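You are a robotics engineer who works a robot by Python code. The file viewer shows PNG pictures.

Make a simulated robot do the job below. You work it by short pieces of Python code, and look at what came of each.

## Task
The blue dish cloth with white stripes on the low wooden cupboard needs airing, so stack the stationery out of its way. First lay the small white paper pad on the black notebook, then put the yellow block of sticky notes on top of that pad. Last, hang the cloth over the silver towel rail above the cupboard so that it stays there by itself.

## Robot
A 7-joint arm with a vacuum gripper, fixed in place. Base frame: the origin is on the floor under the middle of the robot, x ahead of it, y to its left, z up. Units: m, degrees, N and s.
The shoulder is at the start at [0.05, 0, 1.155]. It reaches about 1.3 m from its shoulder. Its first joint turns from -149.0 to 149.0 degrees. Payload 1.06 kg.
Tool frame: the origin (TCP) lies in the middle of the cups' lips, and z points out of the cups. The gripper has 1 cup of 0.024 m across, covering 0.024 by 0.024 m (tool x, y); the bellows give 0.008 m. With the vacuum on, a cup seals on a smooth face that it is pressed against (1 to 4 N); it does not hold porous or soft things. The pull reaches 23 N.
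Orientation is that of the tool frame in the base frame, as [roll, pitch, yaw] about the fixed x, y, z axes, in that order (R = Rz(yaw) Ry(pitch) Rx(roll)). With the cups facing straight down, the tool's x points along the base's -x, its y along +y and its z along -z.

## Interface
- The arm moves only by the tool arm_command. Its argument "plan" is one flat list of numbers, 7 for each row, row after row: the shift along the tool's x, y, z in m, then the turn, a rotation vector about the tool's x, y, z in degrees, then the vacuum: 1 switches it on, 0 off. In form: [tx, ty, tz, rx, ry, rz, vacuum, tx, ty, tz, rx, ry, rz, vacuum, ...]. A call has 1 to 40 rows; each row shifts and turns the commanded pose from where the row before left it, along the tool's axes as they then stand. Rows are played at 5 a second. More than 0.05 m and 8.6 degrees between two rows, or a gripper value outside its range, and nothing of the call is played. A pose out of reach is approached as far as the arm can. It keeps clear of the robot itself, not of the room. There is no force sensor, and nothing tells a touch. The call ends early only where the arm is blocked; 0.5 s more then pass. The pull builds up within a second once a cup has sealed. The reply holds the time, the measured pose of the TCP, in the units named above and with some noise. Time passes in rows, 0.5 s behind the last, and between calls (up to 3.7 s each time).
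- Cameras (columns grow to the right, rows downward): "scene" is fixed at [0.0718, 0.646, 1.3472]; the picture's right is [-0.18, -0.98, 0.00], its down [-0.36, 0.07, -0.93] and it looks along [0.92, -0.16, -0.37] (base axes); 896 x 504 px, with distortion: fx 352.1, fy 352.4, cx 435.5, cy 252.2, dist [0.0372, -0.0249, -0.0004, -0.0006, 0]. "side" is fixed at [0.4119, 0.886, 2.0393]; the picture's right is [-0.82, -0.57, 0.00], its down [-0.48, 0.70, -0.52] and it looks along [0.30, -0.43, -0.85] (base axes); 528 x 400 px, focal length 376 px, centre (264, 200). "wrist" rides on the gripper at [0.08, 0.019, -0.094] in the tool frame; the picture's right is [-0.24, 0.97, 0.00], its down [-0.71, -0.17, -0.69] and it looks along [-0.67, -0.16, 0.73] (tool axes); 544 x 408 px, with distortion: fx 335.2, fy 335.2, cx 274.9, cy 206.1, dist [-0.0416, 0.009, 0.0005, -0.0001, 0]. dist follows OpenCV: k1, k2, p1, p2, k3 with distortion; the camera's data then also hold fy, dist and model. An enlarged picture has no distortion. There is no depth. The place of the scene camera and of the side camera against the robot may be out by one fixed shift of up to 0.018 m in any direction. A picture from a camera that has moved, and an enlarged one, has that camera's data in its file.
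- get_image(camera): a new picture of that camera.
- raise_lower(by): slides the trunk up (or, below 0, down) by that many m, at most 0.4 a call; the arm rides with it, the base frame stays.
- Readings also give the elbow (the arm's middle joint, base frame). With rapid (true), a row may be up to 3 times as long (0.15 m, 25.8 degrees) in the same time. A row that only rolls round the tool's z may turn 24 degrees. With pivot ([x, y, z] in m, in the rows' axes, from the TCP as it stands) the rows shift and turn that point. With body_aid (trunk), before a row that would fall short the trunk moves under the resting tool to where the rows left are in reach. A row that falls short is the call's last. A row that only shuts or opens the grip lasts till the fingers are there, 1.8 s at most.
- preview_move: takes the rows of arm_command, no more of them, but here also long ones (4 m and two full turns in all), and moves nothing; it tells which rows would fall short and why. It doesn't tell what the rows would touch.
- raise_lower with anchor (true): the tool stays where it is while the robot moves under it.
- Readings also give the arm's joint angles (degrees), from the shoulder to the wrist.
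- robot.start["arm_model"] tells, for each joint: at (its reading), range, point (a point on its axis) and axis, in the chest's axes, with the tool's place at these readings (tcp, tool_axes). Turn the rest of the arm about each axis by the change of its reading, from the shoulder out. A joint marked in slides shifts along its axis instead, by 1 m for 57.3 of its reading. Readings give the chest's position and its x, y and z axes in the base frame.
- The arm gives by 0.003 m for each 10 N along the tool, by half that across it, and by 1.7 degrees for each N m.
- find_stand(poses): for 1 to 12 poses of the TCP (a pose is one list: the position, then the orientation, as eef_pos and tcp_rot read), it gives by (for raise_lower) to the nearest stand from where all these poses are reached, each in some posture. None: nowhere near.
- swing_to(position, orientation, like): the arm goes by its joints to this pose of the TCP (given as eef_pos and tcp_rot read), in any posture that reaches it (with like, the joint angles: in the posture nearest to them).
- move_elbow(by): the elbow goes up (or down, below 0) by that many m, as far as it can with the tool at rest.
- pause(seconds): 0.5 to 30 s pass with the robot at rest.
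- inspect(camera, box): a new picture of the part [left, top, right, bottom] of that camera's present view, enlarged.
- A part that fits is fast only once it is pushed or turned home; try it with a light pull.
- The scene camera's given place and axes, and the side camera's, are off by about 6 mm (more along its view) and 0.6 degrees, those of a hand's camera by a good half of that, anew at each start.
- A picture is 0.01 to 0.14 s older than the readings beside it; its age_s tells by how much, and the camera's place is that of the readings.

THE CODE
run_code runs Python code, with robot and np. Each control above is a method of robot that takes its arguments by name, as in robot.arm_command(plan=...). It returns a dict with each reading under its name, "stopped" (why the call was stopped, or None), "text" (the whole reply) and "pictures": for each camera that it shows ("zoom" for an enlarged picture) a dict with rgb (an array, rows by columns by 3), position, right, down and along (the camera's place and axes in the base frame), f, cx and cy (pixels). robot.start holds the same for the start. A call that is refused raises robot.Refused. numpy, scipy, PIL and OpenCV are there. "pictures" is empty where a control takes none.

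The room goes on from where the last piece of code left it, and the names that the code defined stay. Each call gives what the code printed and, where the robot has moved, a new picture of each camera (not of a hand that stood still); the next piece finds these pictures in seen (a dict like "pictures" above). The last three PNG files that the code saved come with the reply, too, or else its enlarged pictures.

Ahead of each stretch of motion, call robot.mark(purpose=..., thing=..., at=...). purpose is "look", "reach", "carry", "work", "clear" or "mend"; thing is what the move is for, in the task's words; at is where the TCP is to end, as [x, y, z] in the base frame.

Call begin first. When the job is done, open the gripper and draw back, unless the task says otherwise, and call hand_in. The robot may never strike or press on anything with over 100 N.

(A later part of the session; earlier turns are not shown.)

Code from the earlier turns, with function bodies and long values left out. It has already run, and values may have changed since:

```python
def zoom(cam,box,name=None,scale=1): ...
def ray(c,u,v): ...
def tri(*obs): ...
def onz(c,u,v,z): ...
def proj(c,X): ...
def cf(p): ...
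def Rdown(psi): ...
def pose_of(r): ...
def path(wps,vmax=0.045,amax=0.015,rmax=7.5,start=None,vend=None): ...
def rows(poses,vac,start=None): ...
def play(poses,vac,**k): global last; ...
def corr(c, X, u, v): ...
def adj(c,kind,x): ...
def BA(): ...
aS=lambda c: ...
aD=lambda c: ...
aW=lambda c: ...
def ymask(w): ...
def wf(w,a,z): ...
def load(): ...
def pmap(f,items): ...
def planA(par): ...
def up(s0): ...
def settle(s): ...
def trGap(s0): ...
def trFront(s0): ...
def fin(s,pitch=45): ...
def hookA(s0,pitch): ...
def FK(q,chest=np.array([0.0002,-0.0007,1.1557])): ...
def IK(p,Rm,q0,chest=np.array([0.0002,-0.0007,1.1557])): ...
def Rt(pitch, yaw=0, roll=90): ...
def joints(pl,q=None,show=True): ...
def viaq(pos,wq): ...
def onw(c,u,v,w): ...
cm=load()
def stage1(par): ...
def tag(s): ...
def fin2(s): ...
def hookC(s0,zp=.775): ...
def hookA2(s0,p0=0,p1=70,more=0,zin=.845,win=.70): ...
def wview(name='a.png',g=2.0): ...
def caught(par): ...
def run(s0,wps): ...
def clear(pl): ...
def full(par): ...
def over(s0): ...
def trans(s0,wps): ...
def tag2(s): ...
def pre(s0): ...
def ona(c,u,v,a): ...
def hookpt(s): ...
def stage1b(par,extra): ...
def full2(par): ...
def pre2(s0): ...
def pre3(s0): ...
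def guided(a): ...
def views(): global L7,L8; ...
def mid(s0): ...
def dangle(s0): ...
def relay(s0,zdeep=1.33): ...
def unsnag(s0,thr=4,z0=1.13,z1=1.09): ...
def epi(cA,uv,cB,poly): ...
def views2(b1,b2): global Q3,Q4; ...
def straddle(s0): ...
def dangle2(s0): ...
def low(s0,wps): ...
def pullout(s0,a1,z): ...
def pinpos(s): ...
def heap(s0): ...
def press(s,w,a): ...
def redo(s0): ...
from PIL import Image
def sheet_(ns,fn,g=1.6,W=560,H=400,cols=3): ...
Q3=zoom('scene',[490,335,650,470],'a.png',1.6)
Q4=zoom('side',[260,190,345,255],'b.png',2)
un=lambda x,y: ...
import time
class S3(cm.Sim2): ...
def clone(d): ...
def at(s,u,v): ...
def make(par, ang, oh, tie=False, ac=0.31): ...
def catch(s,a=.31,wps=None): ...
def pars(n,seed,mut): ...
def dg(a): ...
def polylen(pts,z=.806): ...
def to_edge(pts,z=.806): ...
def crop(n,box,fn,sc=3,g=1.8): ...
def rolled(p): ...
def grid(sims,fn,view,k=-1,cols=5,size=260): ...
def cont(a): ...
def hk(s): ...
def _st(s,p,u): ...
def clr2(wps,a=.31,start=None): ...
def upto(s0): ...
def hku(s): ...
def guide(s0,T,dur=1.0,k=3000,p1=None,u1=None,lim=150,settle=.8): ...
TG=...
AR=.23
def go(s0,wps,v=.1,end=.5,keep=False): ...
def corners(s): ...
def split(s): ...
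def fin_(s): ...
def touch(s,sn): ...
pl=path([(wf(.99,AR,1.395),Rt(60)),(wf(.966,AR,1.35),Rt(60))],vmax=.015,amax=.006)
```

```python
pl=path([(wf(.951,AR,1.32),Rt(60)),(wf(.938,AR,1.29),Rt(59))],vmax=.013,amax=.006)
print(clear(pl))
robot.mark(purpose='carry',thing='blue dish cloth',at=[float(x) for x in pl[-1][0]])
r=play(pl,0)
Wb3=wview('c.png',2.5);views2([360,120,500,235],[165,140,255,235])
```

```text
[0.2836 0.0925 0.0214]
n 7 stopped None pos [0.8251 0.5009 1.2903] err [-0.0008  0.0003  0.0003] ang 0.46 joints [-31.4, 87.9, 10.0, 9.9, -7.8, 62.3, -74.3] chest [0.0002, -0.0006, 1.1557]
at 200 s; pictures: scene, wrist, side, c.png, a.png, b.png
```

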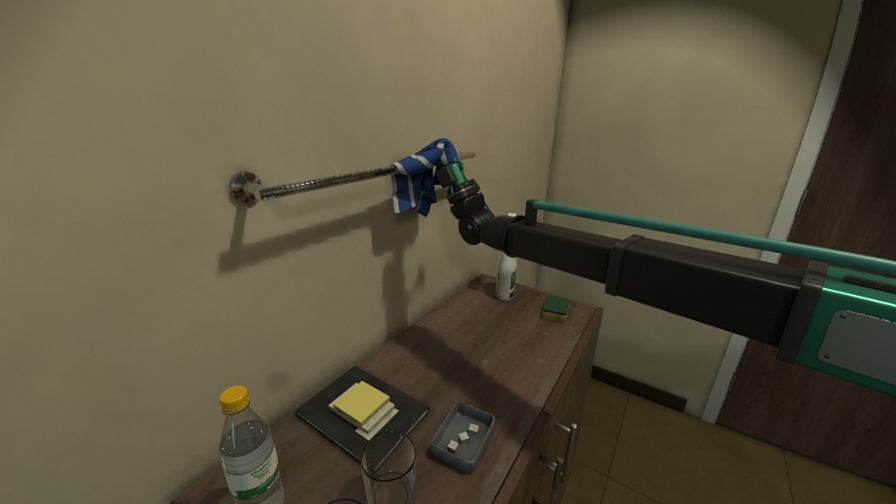

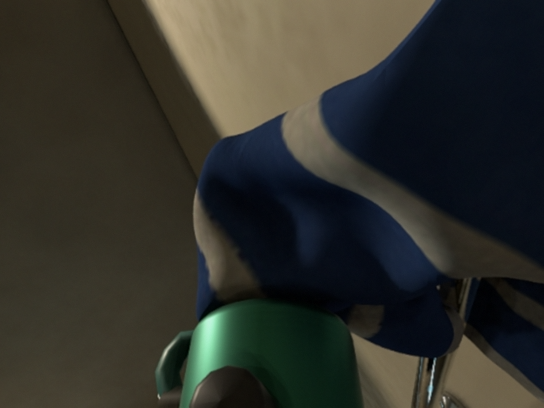

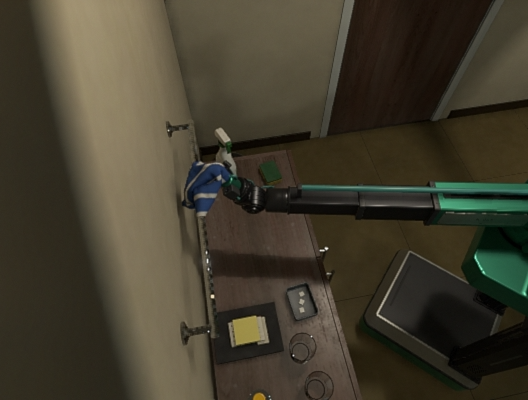

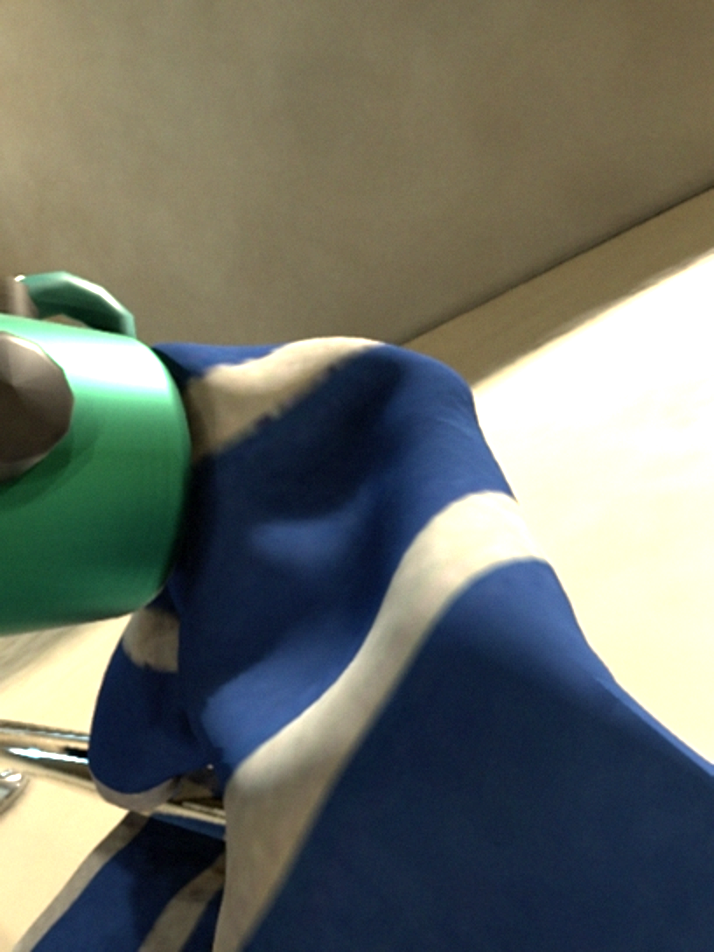

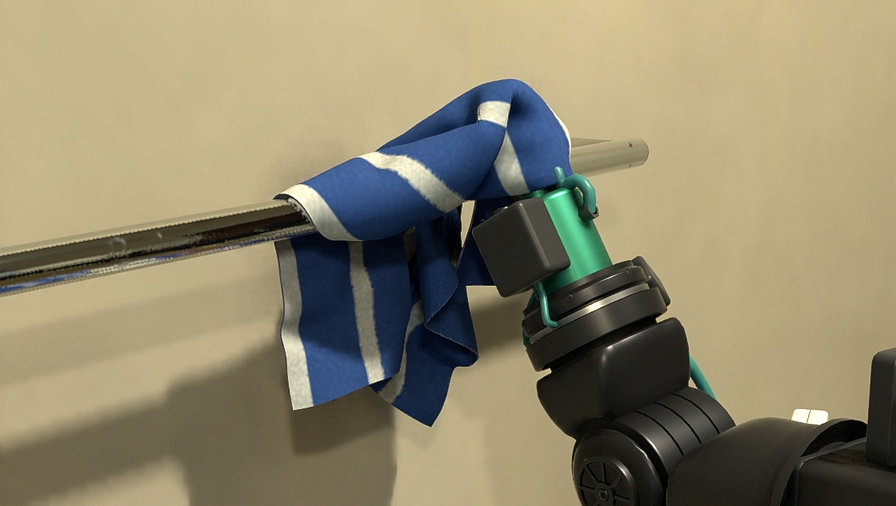

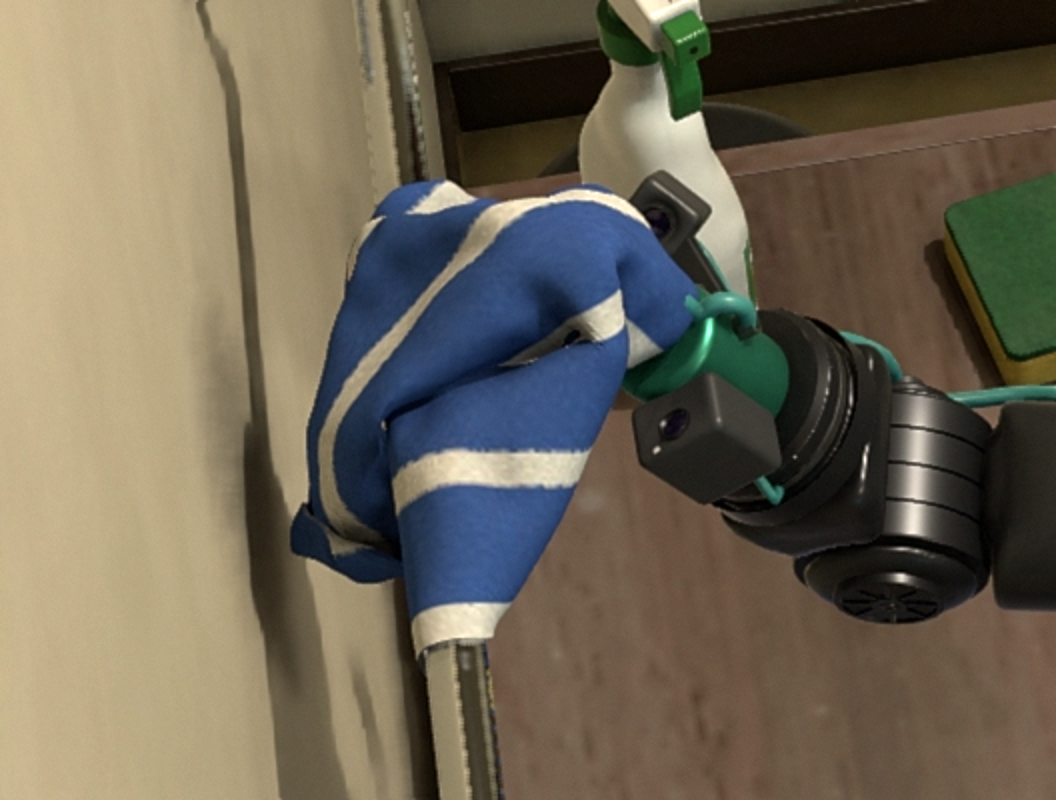

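```python
Z1_=zoom('scene',[385,135,465,220],'a.png',1.8);Image.open('a.png').point(lambda v:min(255,int(255*(v/140)**.75))).save('a.png')
Z2_=zoom('wrist',[320,240,544,408],'b.png',2.0);Image.open('b.png').point(lambda v:min(255,int(255*(v/100)**.7))).save('b.png')
Z3_=zoom('side',[175,155,245,222],'c.png',2.4);Image.open('c.png').point(lambda v:min(255,int(255*(v/150)**.8))).save('c.png')
cD=aD(Q4);cS=aS(Q3);cW=aW(Wb3)
for nm,s,d in [('edge on rail',(290,197),(455,640)),('st2 top',(372,157),(430,468)),('st3 top',(492,108),(605,315))]:
    X,e=tri((cS,*s),(cD,d[0]/2,d[1]/2));print(nm,np.round(cf(X),3),np.round(e,4))
for nm,uv in [('RL',(291,409)),('st2 end',(377,382)),('RR',(432,427)),('pleat in',(425,325)),('pleat out',(478,358))]:
    print(nm,[np.round(onw(cS,*uv,w),3).tolist() for w in(.985,1.0,1.015)])
print('FR',[np.round(ona(cS,467,285,a),3).tolist() for a in(.24,.27,.30)])
```

```text
edge on rail [0.98  0.129 1.253] [0.0006 0.0006]
st2 top [0.979 0.184 1.264] [0.0032 0.0032]
st3 top [0.924 0.208 1.289] [0.0002 0.0002]
RL [[0.985, 0.13, 1.153], [1.0, 0.147, 1.147], [1.015, 0.164, 1.141]]
st2 end [[0.985, 0.197, 1.152], [1.0, 0.215, 1.146], [1.015, 0.234, 1.14]]
RR [[0.985, 0.244, 1.118], [1.0, 0.264, 1.11], [1.015, 0.284, 1.103]]
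pleat in [[0.985, 0.238, 1.174], [1.0, 0.258, 1.169], [1.015, 0.279, 1.163]]
pleat out [[0.985, 0.287, 1.147], [1.0, 0.309, 1.141], [1.015, 0.331, 1.134]]
FR [[0.96, 0.24, 1.198], [0.98, 0.27, 1.191], [1.001, 0.3, 1.184]]
at 200 s; pictures: a.png, b.png, c.png
```

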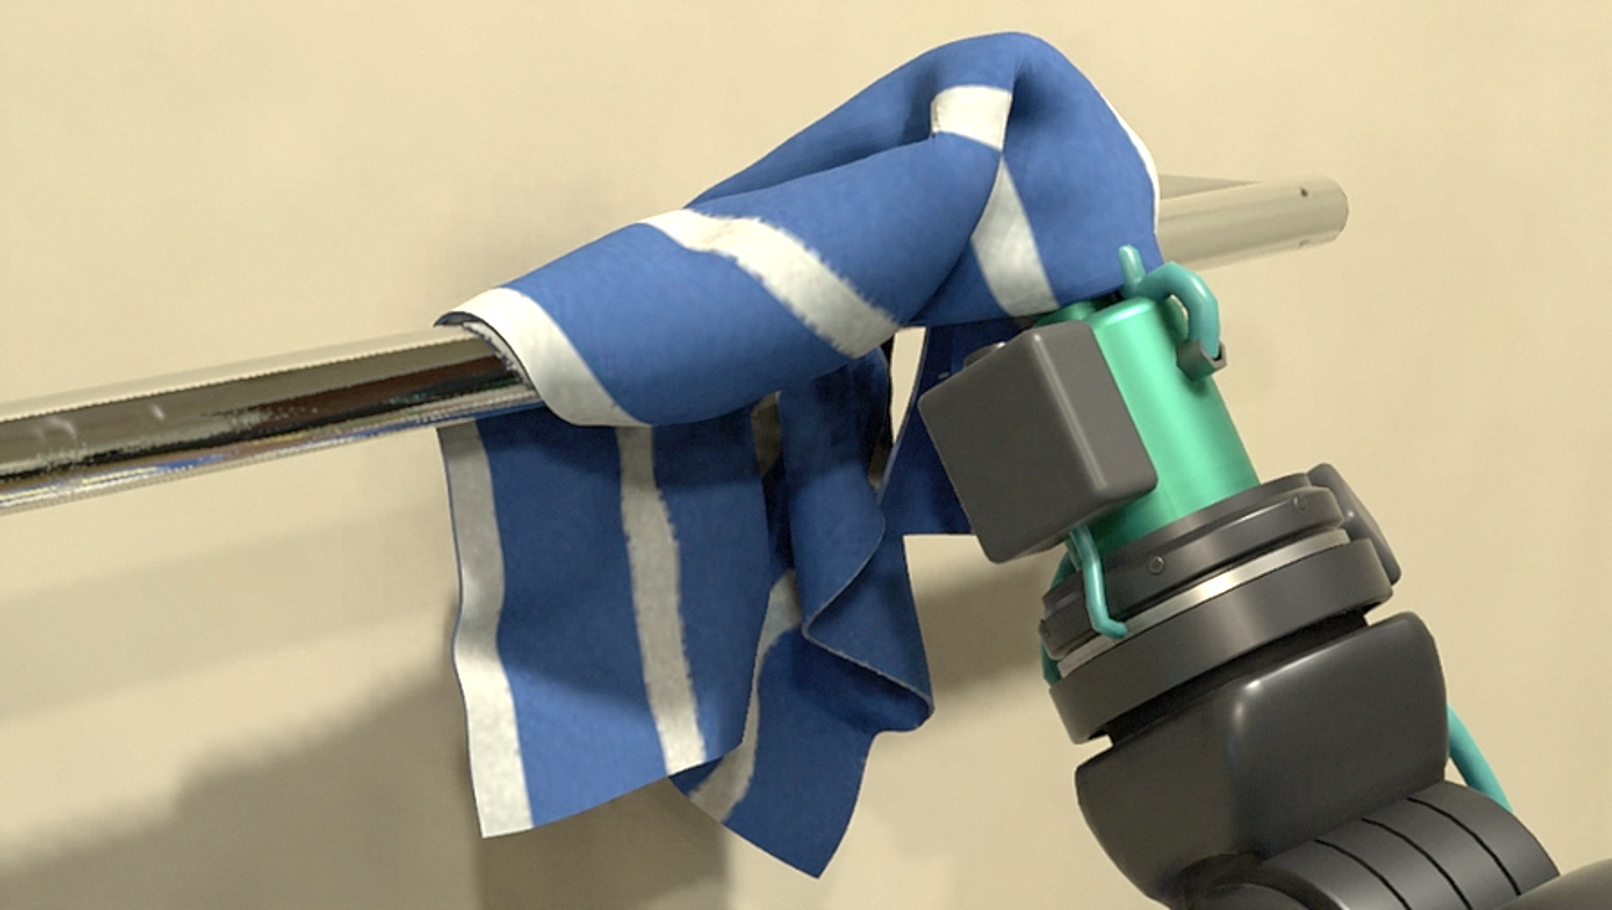

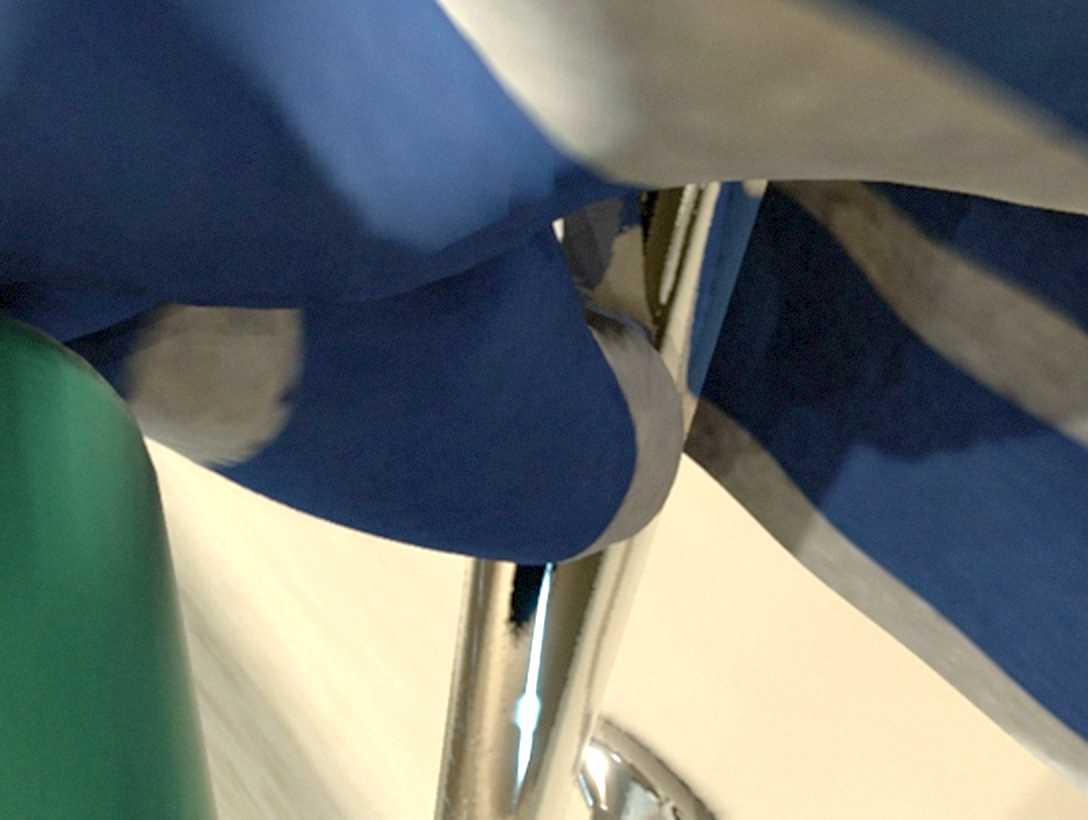

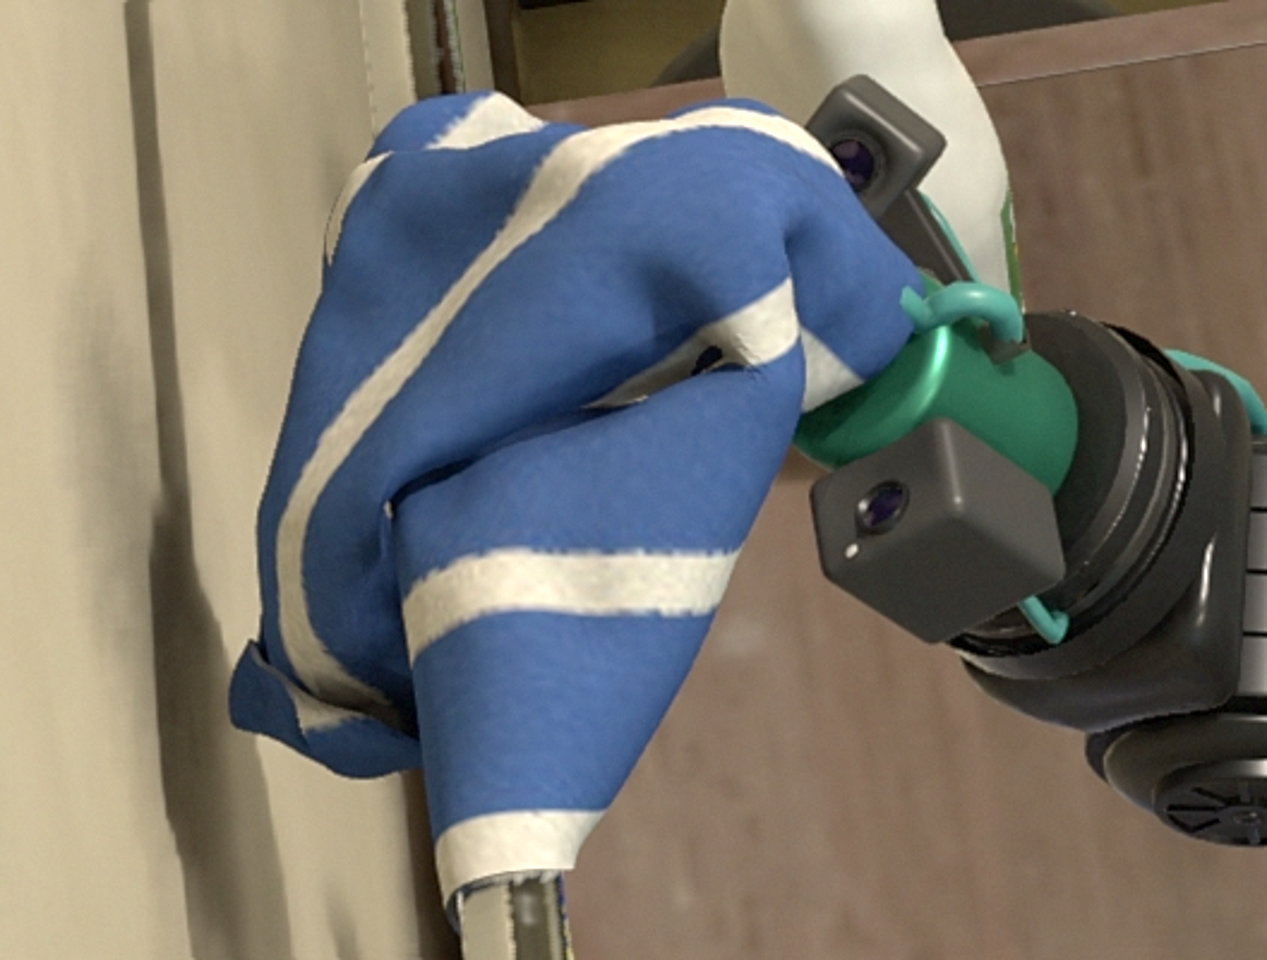

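```python
rg=np.random.default_rng(11)
PP3=[dict(N=13,lb=rg.uniform(.0125,.0165),mu=rg.uniform(.45,.65),mut=rg.uniform(.6,1.2),mur=rg.uniform(.26,.36),seed=300+i,selfc=True,ke=rg.choice([1e5,2e5,4e5]),cam=bool(i%2)) for i in range(20)]
TG2={(.185,0):(.98,.129,1.255),(.3,0):(1.0,.147,1.147),(.3,.055):(.997,.205,1.148),(.3,.3):(1.0,.264,1.11),(.15,.3):(1.0,.258,1.169),(.21,.3):(1.0,.305,1.141),(0,.3):(.96,.262,1.195),(.3,.155):(1.04,.20,1.19),(0,0):(.998,.2,1.25),(.14,0):(.96,.145,1.228)}
TG1={(.16,0):(.985,.14,1.256),(.3,0):(1.0,.16,1.15),(.3,.3):(1.0,.27,1.135),(.15,.3):(1.0,.26,1.19),(.21,.3):(1.0,.305,1.17),(0,.3):(.96,.28,1.19),(.3,.155):(1.04,.21,1.21),(0,0):(.998,.21,1.256),(.1,0):(.962,.16,1.247)}
def whole(p):
    s=upto(rolled(p));s.h0=hk(s)
    if hku(s)<8:return s
    s=guide(s,TG,settle=.3);s=go(s,[(.87,1.485,60),(.96,1.50,60),(1.018,1.497,60),(1.018,1.43,60)],v=.13,end=0)
    s=guide(s,{(.3,0):(1.02,.17,1.225),(.3,.3):(1.015,.30,1.215),(0,.3):(.965,.29,1.27),(0,0):(1.02,.21,1.315),(.15,.3):(1.03,.26,1.275)},dur=.5,settle=.01)
    s=guide(s,TG1,p1=(.966,AR,1.35),settle=.01);return guide(s,TG2,p1=(.938,AR,1.29),u1=cm.U(59))
t=time.time();WH=pmap(whole,PP3);print(time.time()-t)
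WS=[s for s in WH if s.p[0]>.9 and s.X[:,2].min()>1]
for s in WS:print(s.h0,hk(s),split(s),np.round(s.dev*100),round(s.lb,4) if hasattr(s,'lb') else '',s.ke,round(s.mur,2))
grid(WS,'a.png',(.58,.81,-.12),cols=6,size=240);grid(WS,'b.png',(.05,.58,-.8),cols=6,size=240)
```

```text
321.34044313430786
11,14 8,14 (60, 17) [7. 4. 5. 4. 6. 3. 4. 6. 5. 7.]  200000.0 0.26
9,14 11,13 (57, 22) [ 5.  5.  4.  3.  8.  2.  4. 10. 11.  5.]  100000.0 0.35
9,13 10,12 (55, 19) [ 2.  2.  3.  3.  5.  4.  3.  2. 10.  4.]  400000.0 0.33
9,15 11,15 (53, 18) [2. 2. 7. 4. 8. 5. 5. 6. 9. 5.]  100000.0 0.28
9,12 4,16 (72, 27) [10. 11. 11.  9.  8.  4.  7. 15. 12.  7.]  200000.0 0.28
10,15 12,15 (47, 20) [6. 4. 6. 9. 8. 6. 5. 6. 9. 4.]  400000.0 0.31
9,14 10,14 (56, 20) [ 5.  5.  4.  3.  4.  3.  2.  9. 11.  5.]  100000.0 0.27
11,14 11,15 (52, 21) [4. 5. 6. 3. 8. 5. 5. 4. 5. 6.]  200000.0 0.28
10,14 8,15 (59, 17) [8. 5. 8. 5. 5. 3. 3. 8. 7. 7.]  100000.0 0.28
10,14 8,15 (59, 16) [9. 5. 9. 5. 6. 3. 3. 7. 8. 7.]  100000.0 0.29
10,14 10,16 (54, 18) [6. 4. 6. 3. 7. 4. 5. 5. 4. 6.]  100000.0 0.27
9,12 8,12 (69, 21) [ 5.  5.  5.  5.  3.  4.  6.  8. 11.  5.]  200000.0 0.28
10,15 9,15 (55, 19) [ 5.  5.  3.  1.  6.  4.  6.  6. 10.  4.]  200000.0 0.33
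10,14 9,13 (54, 21) [ 4.  4.  4.  6.  6.  4.  4.  9. 13.  4.]  400000.0 0.3
8,14 7,14 (55, 22) [3. 3. 4. 3. 8. 2. 5. 9. 9. 4.]  100000.0 0.3
at 200 s; pictures: a.png, b.png
```

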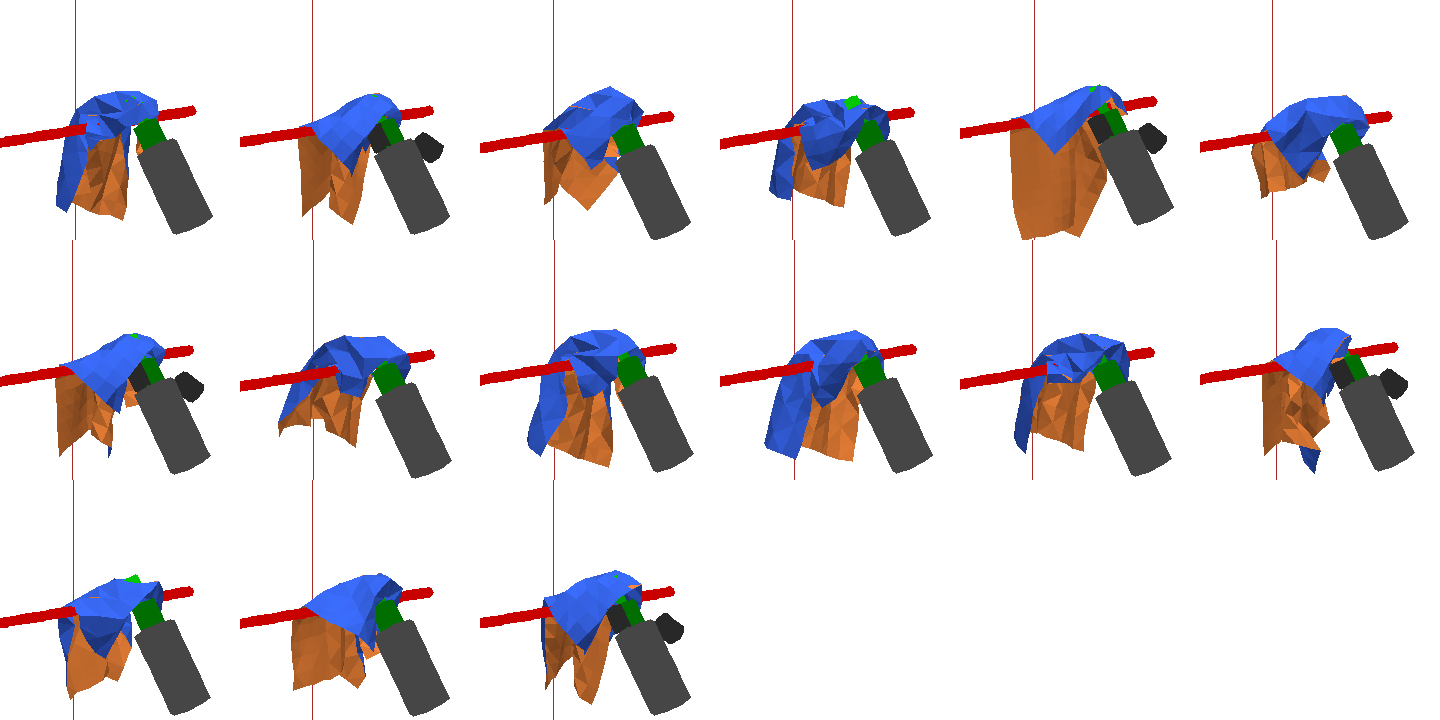

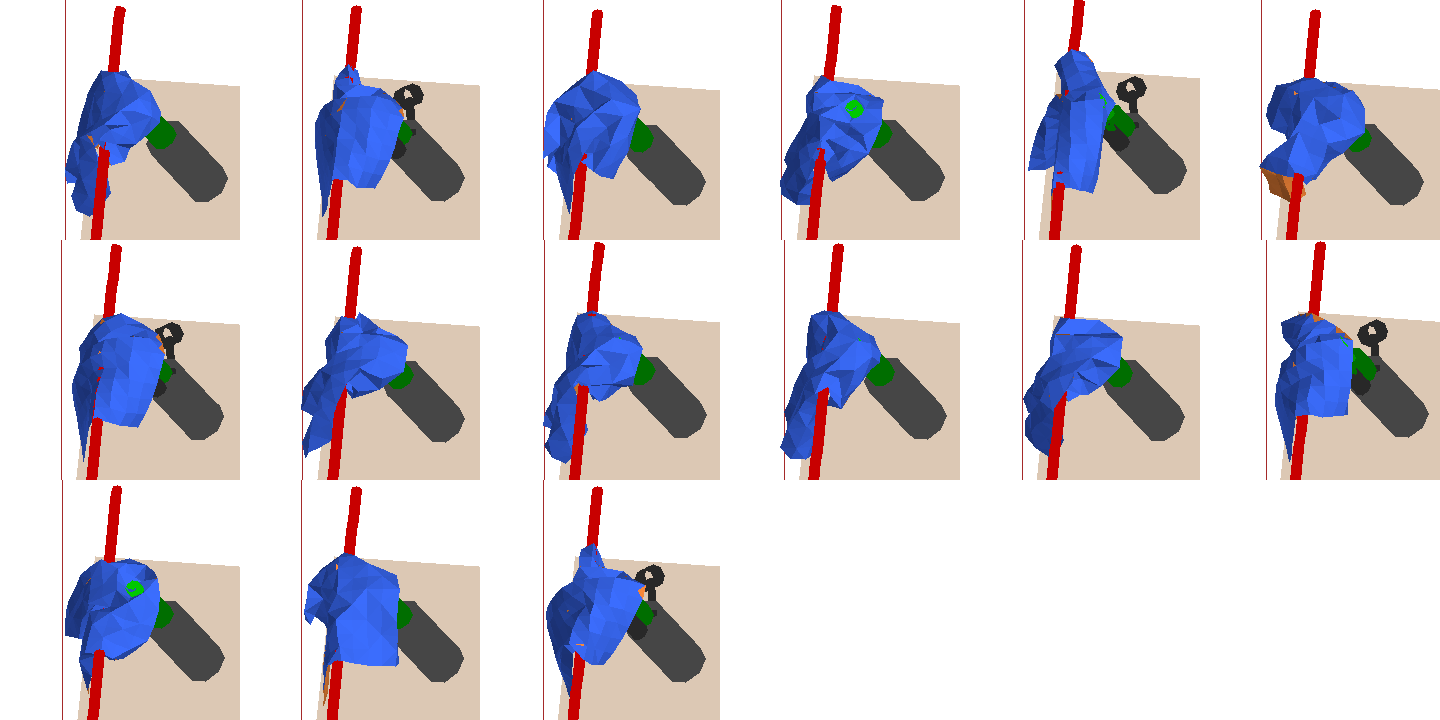

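```python
WS2=[s for s in WS if split(s)[0]<=60];print(len(WS2),[split(s)[0] for s in WS2])
REL={'a':[(.92,1.255,45),(.925,1.20,35),(.975,1.16,30),(1.0,1.11,30),(1.0,1.05,25)],
     'b':[(.912,1.275,60),(.905,1.24,60),(.925,1.195,58),(.965,1.16,50),(.99,1.11,40),(.99,1.05,30)],
     'c':[(.915,1.26,60),(.905,1.21,60),(.90,1.15,55),(.90,1.09,45),(.90,1.04,35)],
     'd':[(.91,1.29,60),(.89,1.255,60),(.905,1.19,60),(.96,1.155,60),(.985,1.115,55),(.99,1.05,40)]}
FR={};t=time.time()
for j,v in REL.items():
    FR[j]=pmap(lambda s:go(s,v,end=1.5),WS2);print(j,[fin_(s) for s in FR[j]],round(time.time()-t))
    for k in range(len(v)):print('    ',[int(100*(s.snaps[k][0][:,0]>.982).mean()) for s in FR[j]])
```

```text
13 [60, 57, 55, 53, 47, 56, 52, 59, 59, 54, 55, 54, 55]
a ['53%b w18', '59%b w25', '50%b w23', 'TOOL', '44%b w20', 'FELLb', '53%b w17', 'FELLb', 'FELLb', '55%b w18', '52%b w18', '51%b w22', 'FELLb'] 46
     [58, 56, 50, 46, 44, 56, 51, 60, 62, 55, 49, 55, 52]
     [55, 52, 50, 40, 44, 60, 51, 83, 76, 52, 49, 53, 48]
     [55, 54, 49, 44, 45, 66, 54, 49, 71, 54, 53, 53, 63]
     [53, 56, 50, 42, 44, 84, 53, 43, 54, 55, 53, 51, 69]
     [53, 59, 50, 21, 44, 62, 53, 43, 54, 55, 52, 51, 69]
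b ['49%b w17', '57%b w25', '47%b w22', 'FELLf', '44%b w20', 'FELLb', '49%b w19', 'FELLb', 'FELLf', '49%b w20', 'FELLb', '51%b w22', 'FELLf'] 91
     [55, 55, 49, 46, 43, 50, 52, 59, 59, 53, 49, 52, 53]
     [49, 53, 49, 42, 43, 49, 52, 60, 58, 53, 43, 49, 50]
     [47, 54, 47, 41, 44, 56, 49, 79, 61, 52, 38, 51, 58]
     [49, 54, 47, 29, 46, 57, 50, 66, 78, 53, 39, 49, 64]
     [49, 53, 47, 34, 44, 60, 46, 63, 62, 53, 40, 50, 68]
     [49, 57, 47, 30, 44, 77, 49, 63, 43, 49, 59, 51, 36]
c ['41%b w19', '55%b w25', '39%b w22', 'FELLf', '43%b w20', 'FELLf', '47%b w19', 'FELLb', 'FELLf', '55%b w18', 'FELLf', '53%b w21', 'FELLb'] 134
     [56, 55, 47, 46, 43, 52, 52, 60, 63, 55, 49, 51, 53]
     [45, 52, 46, 40, 44, 56, 46, 63, 60, 53, 42, 53, 54]
     [42, 50, 44, 5, 45, 48, 45, 79, 75, 54, 35, 53, 61]
     [42, 53, 40, 0, 43, 26, 45, 58, 52, 55, 37, 53, 63]
     [41, 55, 39, 0, 43, 0, 47, 58, 43, 55, 16, 53, 52]
d ['56%b w17', '48%b w25', '54%b w21', 'TOOL', '41%b w21', 'FELLf', '48%b w20', '63%b w18', '55%b w18', '47%b w19', 'TOOL', '50%b w22', 'FELLb'] 185
     [54, 52, 49, 47, 43, 49, 50, 58, 58, 53, 49, 52, 51]
     [50, 50, 46, 42, 41, 42, 48, 59, 57, 52, 43, 52, 55]
     [47, 47, 49, 33, 40, 34, 44, 63, 56, 47, 36, 50, 63]
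     [52, 47, 54, 11, 39, 37, 47, 63, 55, 52, 42, 50, 67]
     [55, 47, 54, 28, 40, 40, 47, 63, 55, 46, 40, 50, 89]
     [56, 48, 54, 31, 41, 17, 48, 63, 55, 47, 39, 50, 45]
at 200 s; pictures: none, as the robot has not moved
```

```python
pl=path([(wf(.922,AR,1.276),Rt(58)),(wf(.913,AR,1.254),Rt(55))],vmax=.011,amax=.005,rmax=4)
print(clear(pl))
robot.mark(purpose='carry',thing='blue dish cloth',at=[float(x) for x in pl[-1][0]])
r=play(pl,0)
def look():
    global Wb3,cS,cD,cW
    Wb3=wview('c.png',2.5);views2([375,130,495,235],[170,145,260,230]);cS=aS(Q3);cD=aD(Q4);cW=aW(Wb3)
    Image.fromarray(Q3['rgb']).resize((1344,759),Image.BICUBIC).point(lambda v:min(255,int(255*(v/140)**.8))).save('a.png')
look()
```

```text
[0.2549 0.1228 0.0491]
n 6 stopped None pos [0.8079 0.4808 1.2553] err [-0.0003 -0.0022  0.0013] ang 0.3 joints [-30.7, 85.8, 9.0, 8.9, -9.3, 60.4, -73.2] chest [0.0002, -0.0005, 1.1557]
at 202 s; pictures: scene, wrist, side, c.png, b.png, a.png
```

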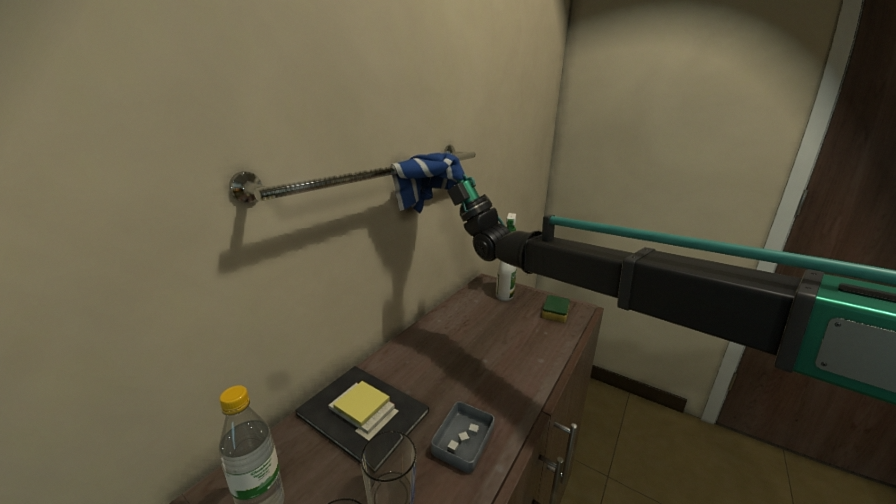

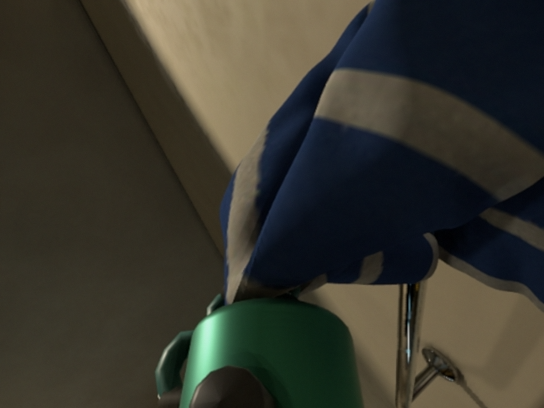

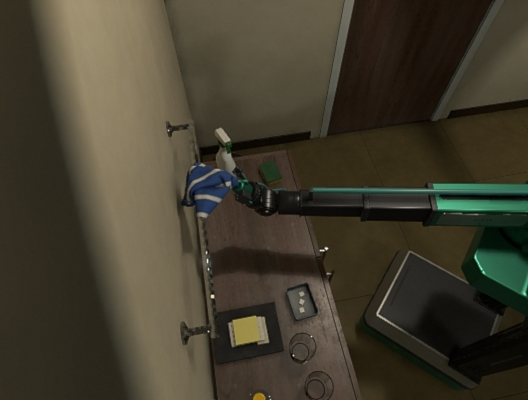

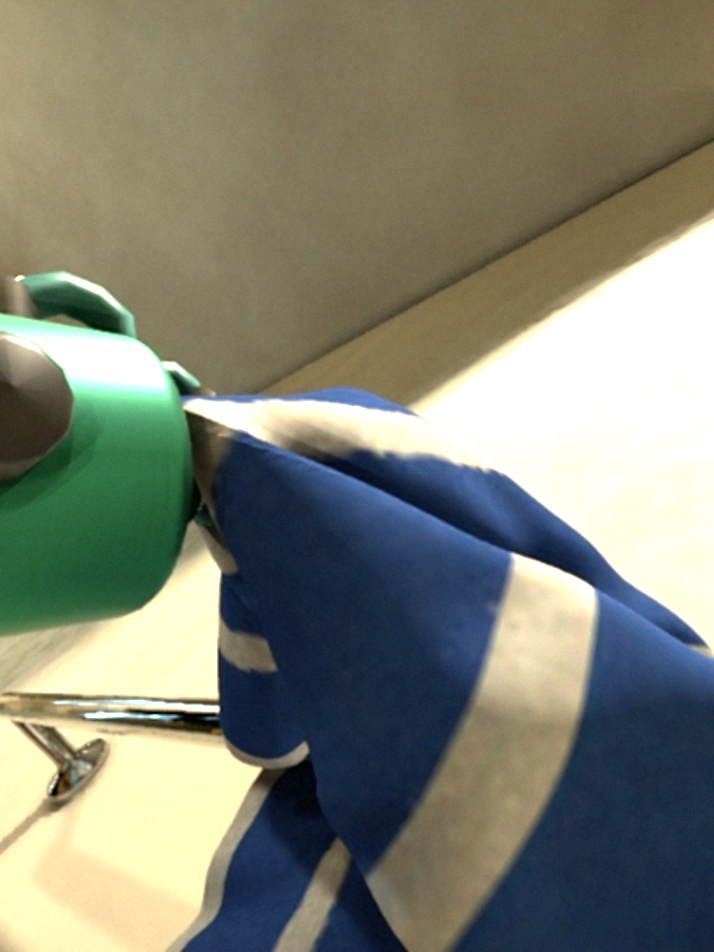

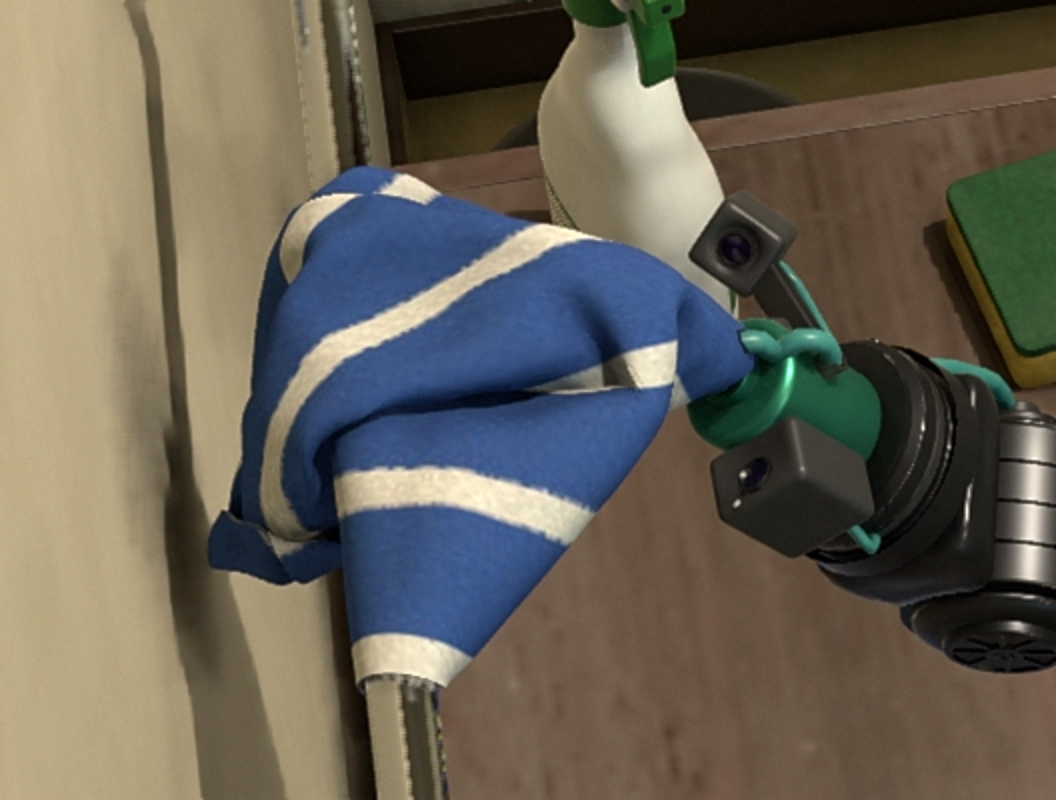

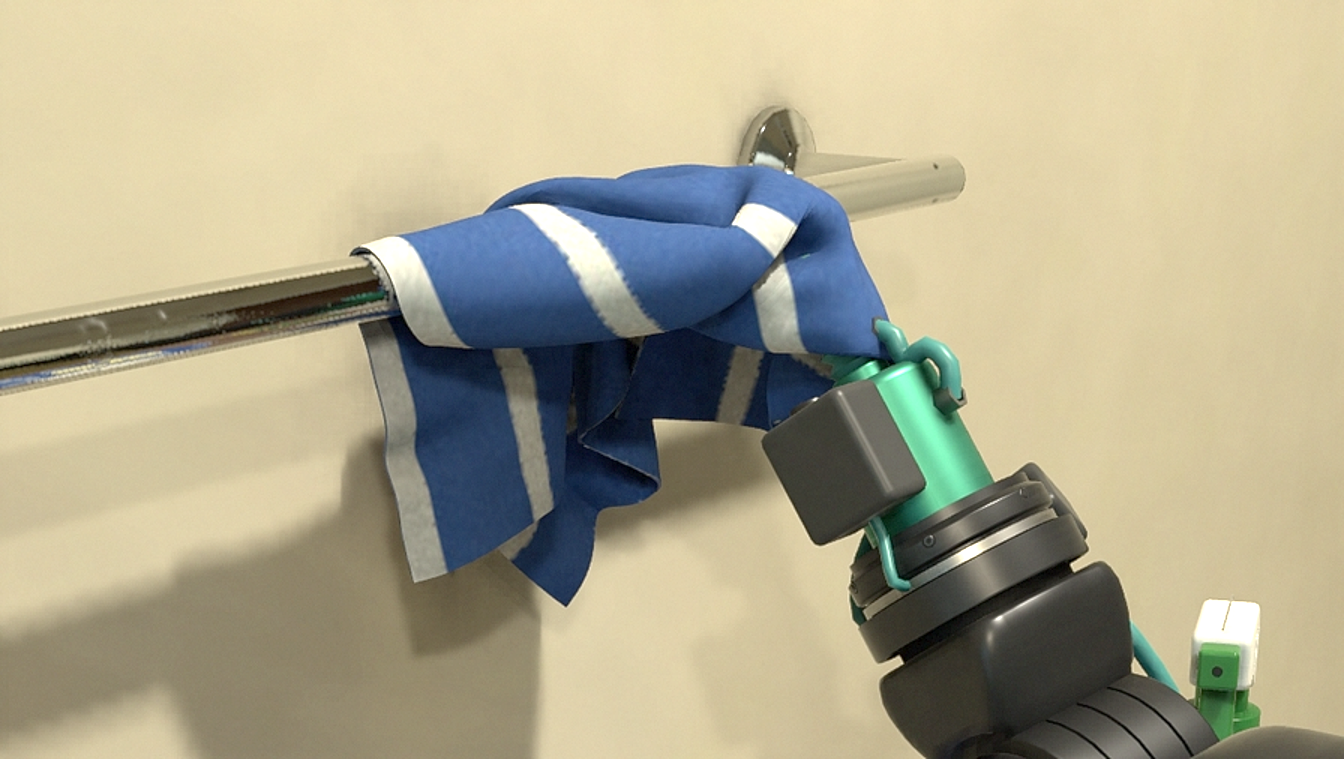

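```python
def meas(pts,ws=(.985,1.0,1.015),sc=1.5):
    for nm,uv in pts:print(nm,[np.round(onw(cS,uv[0]/sc,uv[1]/sc,w),3).tolist() for w in ws])
meas([('RL',(413,582)),('st2 end',(545,517)),('RR',(567,605)),('pleat in',(580,440)),('pleat out',(660,485)),('FR',(615,417))])
X,e=tri((cS,765/1.5,222/1.5),(cD,650/2,365/2));print('st3 top',np.round(cf(X),3),e)
Z2_=zoom('wrist',[190,200,400,350],'b.png',2.0);Image.open('b.png').point(lambda v:min(255,int(255*(v/100)**.7))).save('b.png')
Z1_=zoom('scene',[415,150,475,200],'a.png',1.6);Image.open('a.png').point(lambda v:min(255,int(255*(v/140)**.7))).save('a.png')
```

```text
RL [[0.985, 0.146, 1.155], [1.0, 0.163, 1.149], [1.015, 0.181, 1.143]]
st2 end [[0.985, 0.21, 1.162], [1.0, 0.229, 1.156], [1.015, 0.249, 1.15]]
RR [[0.985, 0.221, 1.131], [1.0, 0.24, 1.124], [1.015, 0.26, 1.117]]
pleat in [[0.985, 0.229, 1.183], [1.0, 0.248, 1.178], [1.015, 0.268, 1.173]]
pleat out [[0.985, 0.272, 1.161], [1.0, 0.294, 1.155], [1.015, 0.315, 1.149]]
FR [[0.985, 0.247, 1.187], [1.0, 0.268, 1.182], [1.015, 0.288, 1.177]]
st3 top [0.904 0.207 1.258] [0.0009208686657986303, 0.0009208686657984319]
at 202 s; pictures: b.png, a.png
```

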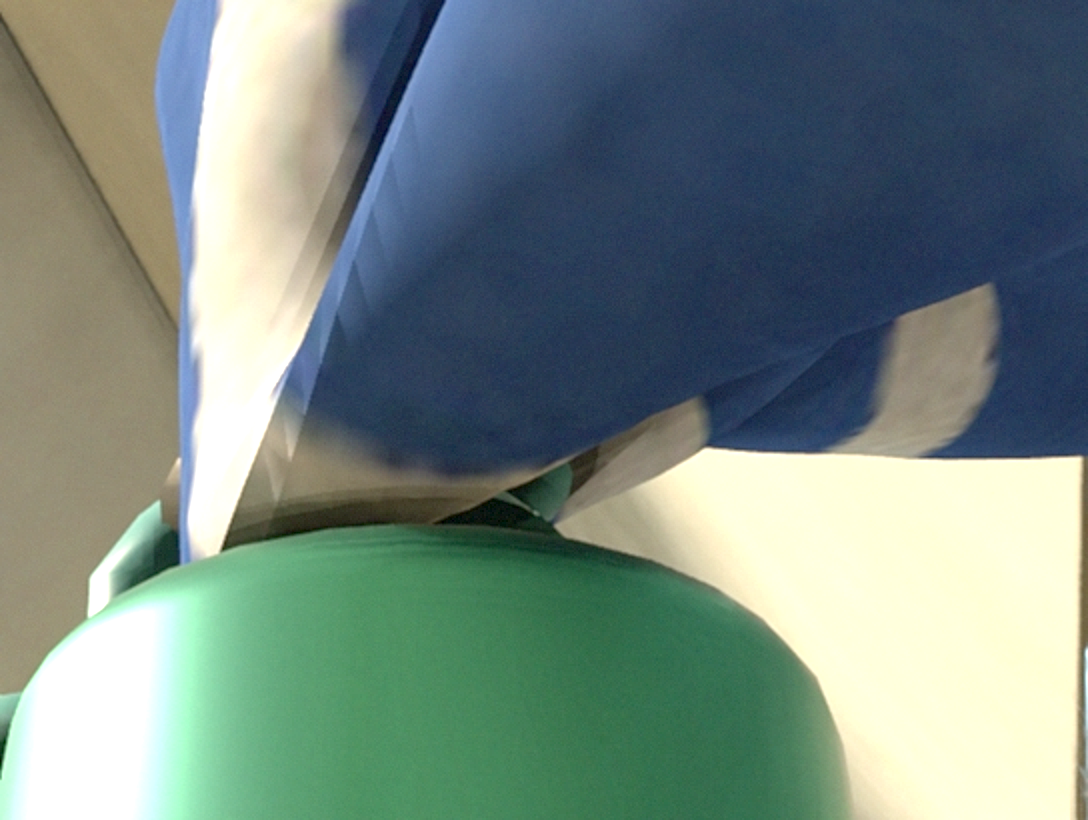

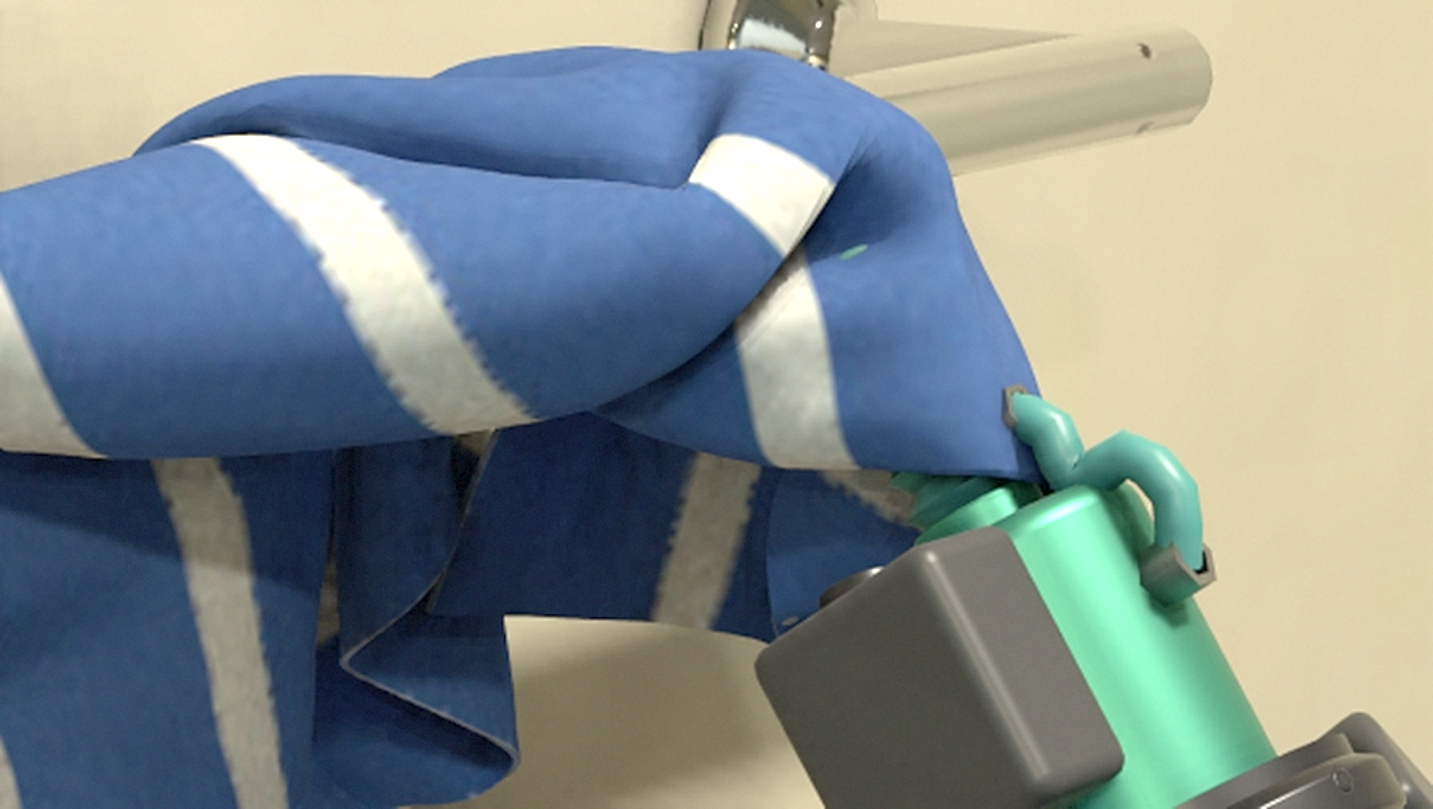

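```python
t=time.time()
W3=pmap(lambda s:go(s,[(.922,1.276,58),(.913,1.254,55)],end=.3),WS2);print([split(s)[0] for s in W3])
REL={'e':[(.925,1.225,42),(.945,1.198,28),(.975,1.188,15),(.985,1.155,12),(.99,1.11,12),(.99,1.05,12)],
     'f':[(.918,1.225,40),(.935,1.195,20),(.965,1.175,5),(.975,1.14,0),(.98,1.10,0),(.98,1.05,0)],
     'g':[(.915,1.225,50),(.93,1.195,42),(.96,1.172,33),(.985,1.14,28),(.99,1.10,25),(.99,1.05,25)]}
for j,v in REL.items():
    FR[j]=pmap(lambda s:go(s,v,end=1.5),W3);print(j,[fin_(s) for s in FR[j]],round(time.time()-t))
    for k in range(len(v)):print('    ',[int(100*(s.snaps[k][0][:,0]>.982).mean()) for s in FR[j]],[touch(s,s.snaps[k])[0] for s in FR[j]])
_=joints([(wf(w,AR,z),Rt(p)) for w,z,p in REL['e']])
```

```text
[54, 55, 47, 43, 44, 57, 50, 63, 59, 54, 43, 53, 48]
e ['53%b w18', '61%b w25', '51%b w23', 'FELLf', '44%b w20', 'FELLb', '53%b w17', 'FELLf', 'FELLb', '55%b w18', '43%b w18', '53%b w21', 'FELLb'] 50
     [53, 55, 47, 42, 44, 59, 50, 55, 61, 53, 43, 53, 59] ['u', 'u', 'u', 'u', 'u', 'u', 'u', 'u', 'u', 'u', 'u', 'u', 'u']
     [52, 50, 47, 40, 44, 60, 51, 60, 69, 54, 43, 53, 60] ['u', 'u', 'u', 'u', 'u', 'u', 'u', '-', 'u', 'u', 'u', 'u', 'u']
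     [55, 58, 49, 39, 46, 66, 51, 72, 80, 54, 45, 53, 66] ['u', 'u', 'u', 'u', 'u', 'u', 'u', '-', '-', 'u', 'u', 'u', '-']
     [54, 60, 50, 34, 47, 75, 51, 46, 69, 56, 44, 53, 74] ['u', 'u', 'u', 'u', 'u', '-', 'u', '-', '-', 'u', 'u', 'u', '-']
     [53, 61, 49, 30, 45, 83, 52, 48, 51, 56, 43, 53, 94] ['-', 'u', '-', 'u', 'u', '-', '-', '-', '-', '-', '-', '-', '-']
     [53, 61, 51, 40, 44, 69, 53, 48, 51, 55, 43, 53, 68] ['-', '-', '-', 'u', '-', '-', '-', '-', '-', '-', '-', '-', '-']
f ['54%b w18', '61%b w25', '49%b w23', 'TOOL', '45%b w20', 'FELLb', '53%b w17', 'FELLf', 'FELLf', '57%b w18', '43%b w18', '53%b w21', 'FELLb'] 95
     [52, 55, 47, 42, 44, 59, 50, 55, 60, 53, 43, 53, 56] ['u', 'u', 'u', 'u', 'u', 'u', 'u', 'u', 'u', 'u', 'u', 'u', 'u']
     [53, 52, 49, 39, 44, 59, 51, 79, 68, 53, 43, 53, 63] ['u', 'u', 'u', 'u', 'u', 'u', 'u', '-', 'u', 'u', 'u', 'u', 'u']
     [56, 59, 49, 37, 44, 63, 53, 60, 79, 54, 46, 53, 67] ['u', 'u', 'u', 'u', 'u', 'u', 'u', '-', '-', 'u', 'u', 'u', '-']
     [54, 60, 50, 40, 45, 71, 53, 38, 60, 57, 46, 53, 89] ['u', 'u', 'u', 'u', 'u', '-', 'u', '-', '-', 'u', 'u', 'u', '-']
     [54, 61, 50, 35, 45, 83, 53, 39, 47, 57, 43, 53, 91] ['-', '-', '-', 'u', 'u', '-', '-', '-', '-', '-', '-', '-', '-']
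     [54, 61, 49, 23, 45, 79, 53, 34, 44, 57, 43, 53, 89] ['-', '-', '-', 'u', '-', '-', '-', '-', '-', '-', '-', '-', '-']
g ['47%b w19', '61%b w25', '49%b w23', 'TOOL', '44%b w20', 'FELLf', '54%b w17', 'FELLf', 'FELLf', '56%b w18', '43%b w18', '56%b w22', 'FELLb'] 136
     [50, 55, 46, 42, 44, 57, 49, 56, 60, 53, 43, 53, 52] ['u', 'u', 'u', 'u', 'u', 'u', 'u', 'u', 'u', 'u', 'u', 'u', 'u']
     [51, 55, 47, 38, 44, 57, 51, 61, 61, 53, 42, 55, 61] ['u', 'u', 'u', 'u', 'u', 'u', 'u', '-', 'u', 'u', 'u', 'u', 'u']
     [51, 53, 50, 40, 45, 58, 52, 71, 72, 53, 46, 53, 61] ['u', 'u', 'u', 'u', 'u', 'u', 'u', '-', '-', 'u', 'u', 'u', 'u']
     [49, 58, 49, 20, 44, 57, 53, 43, 73, 56, 49, 56, 78] ['u', 'u', 'u', 'u', 'u', 'u', '-', '-', '-', '-', 'u', '-', '-']
     [50, 61, 49, 21, 44, 64, 54, 43, 44, 56, 43, 56, 88] ['-', 'u', '-', 'u', '-', '-', '-', '-', '-', '-', '-', '-', '-']
     [47, 61, 49, 24, 44, 46, 54, 43, 34, 56, 43, 56, 49] ['-', '-', '-', 'u', '-', '-', '-', '-', '-', '-', '-', '-', '-']
[0.925 0.23  1.225] [-30.  86.   9.   8. -15.  48. -70.]
[0.945 0.23  1.198] [-30.  86.   9.   8. -23.  35. -64.]
[0.975 0.23  1.188] [-31.  89.   9.   8. -41.  22. -48.]
[0.985 0.23  1.155] [-31.  87.   9.   8. -43.  21. -46.]
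[0.99 0.23 1.11] [-31.  84.  10.   8. -38.  23. -51.]
[0.99 0.23 1.05] [-31.  80.  10.   9. -33.  27. -57.]
at 202 s; pictures: none, as the robot has not moved
```

```python
pl=path([(wf(.918,AR,1.226),Rt(45)),(wf(.935,AR,1.198),Rt(33))],vmax=.012,amax=.005,rmax=4.5)
print(clear(pl))
robot.mark(purpose='carry',thing='blue dish cloth',at=[float(x) for x in pl[-1][0]])
r=play(pl,0);look()
```

```text
[0.2485 0.1413 0.0828]
n 7 stopped None pos [0.8237 0.4974 1.1997] err [-0.0001 -0.0011  0.0017] ang 0.14 joints [-30.1, 85.4, 8.2, 8.1, -19.6, 40.1, -66.3] chest [0.0001, -0.0006, 1.1557]
at 205 s; pictures: scene, wrist, side, c.png, b.png, a.png
```

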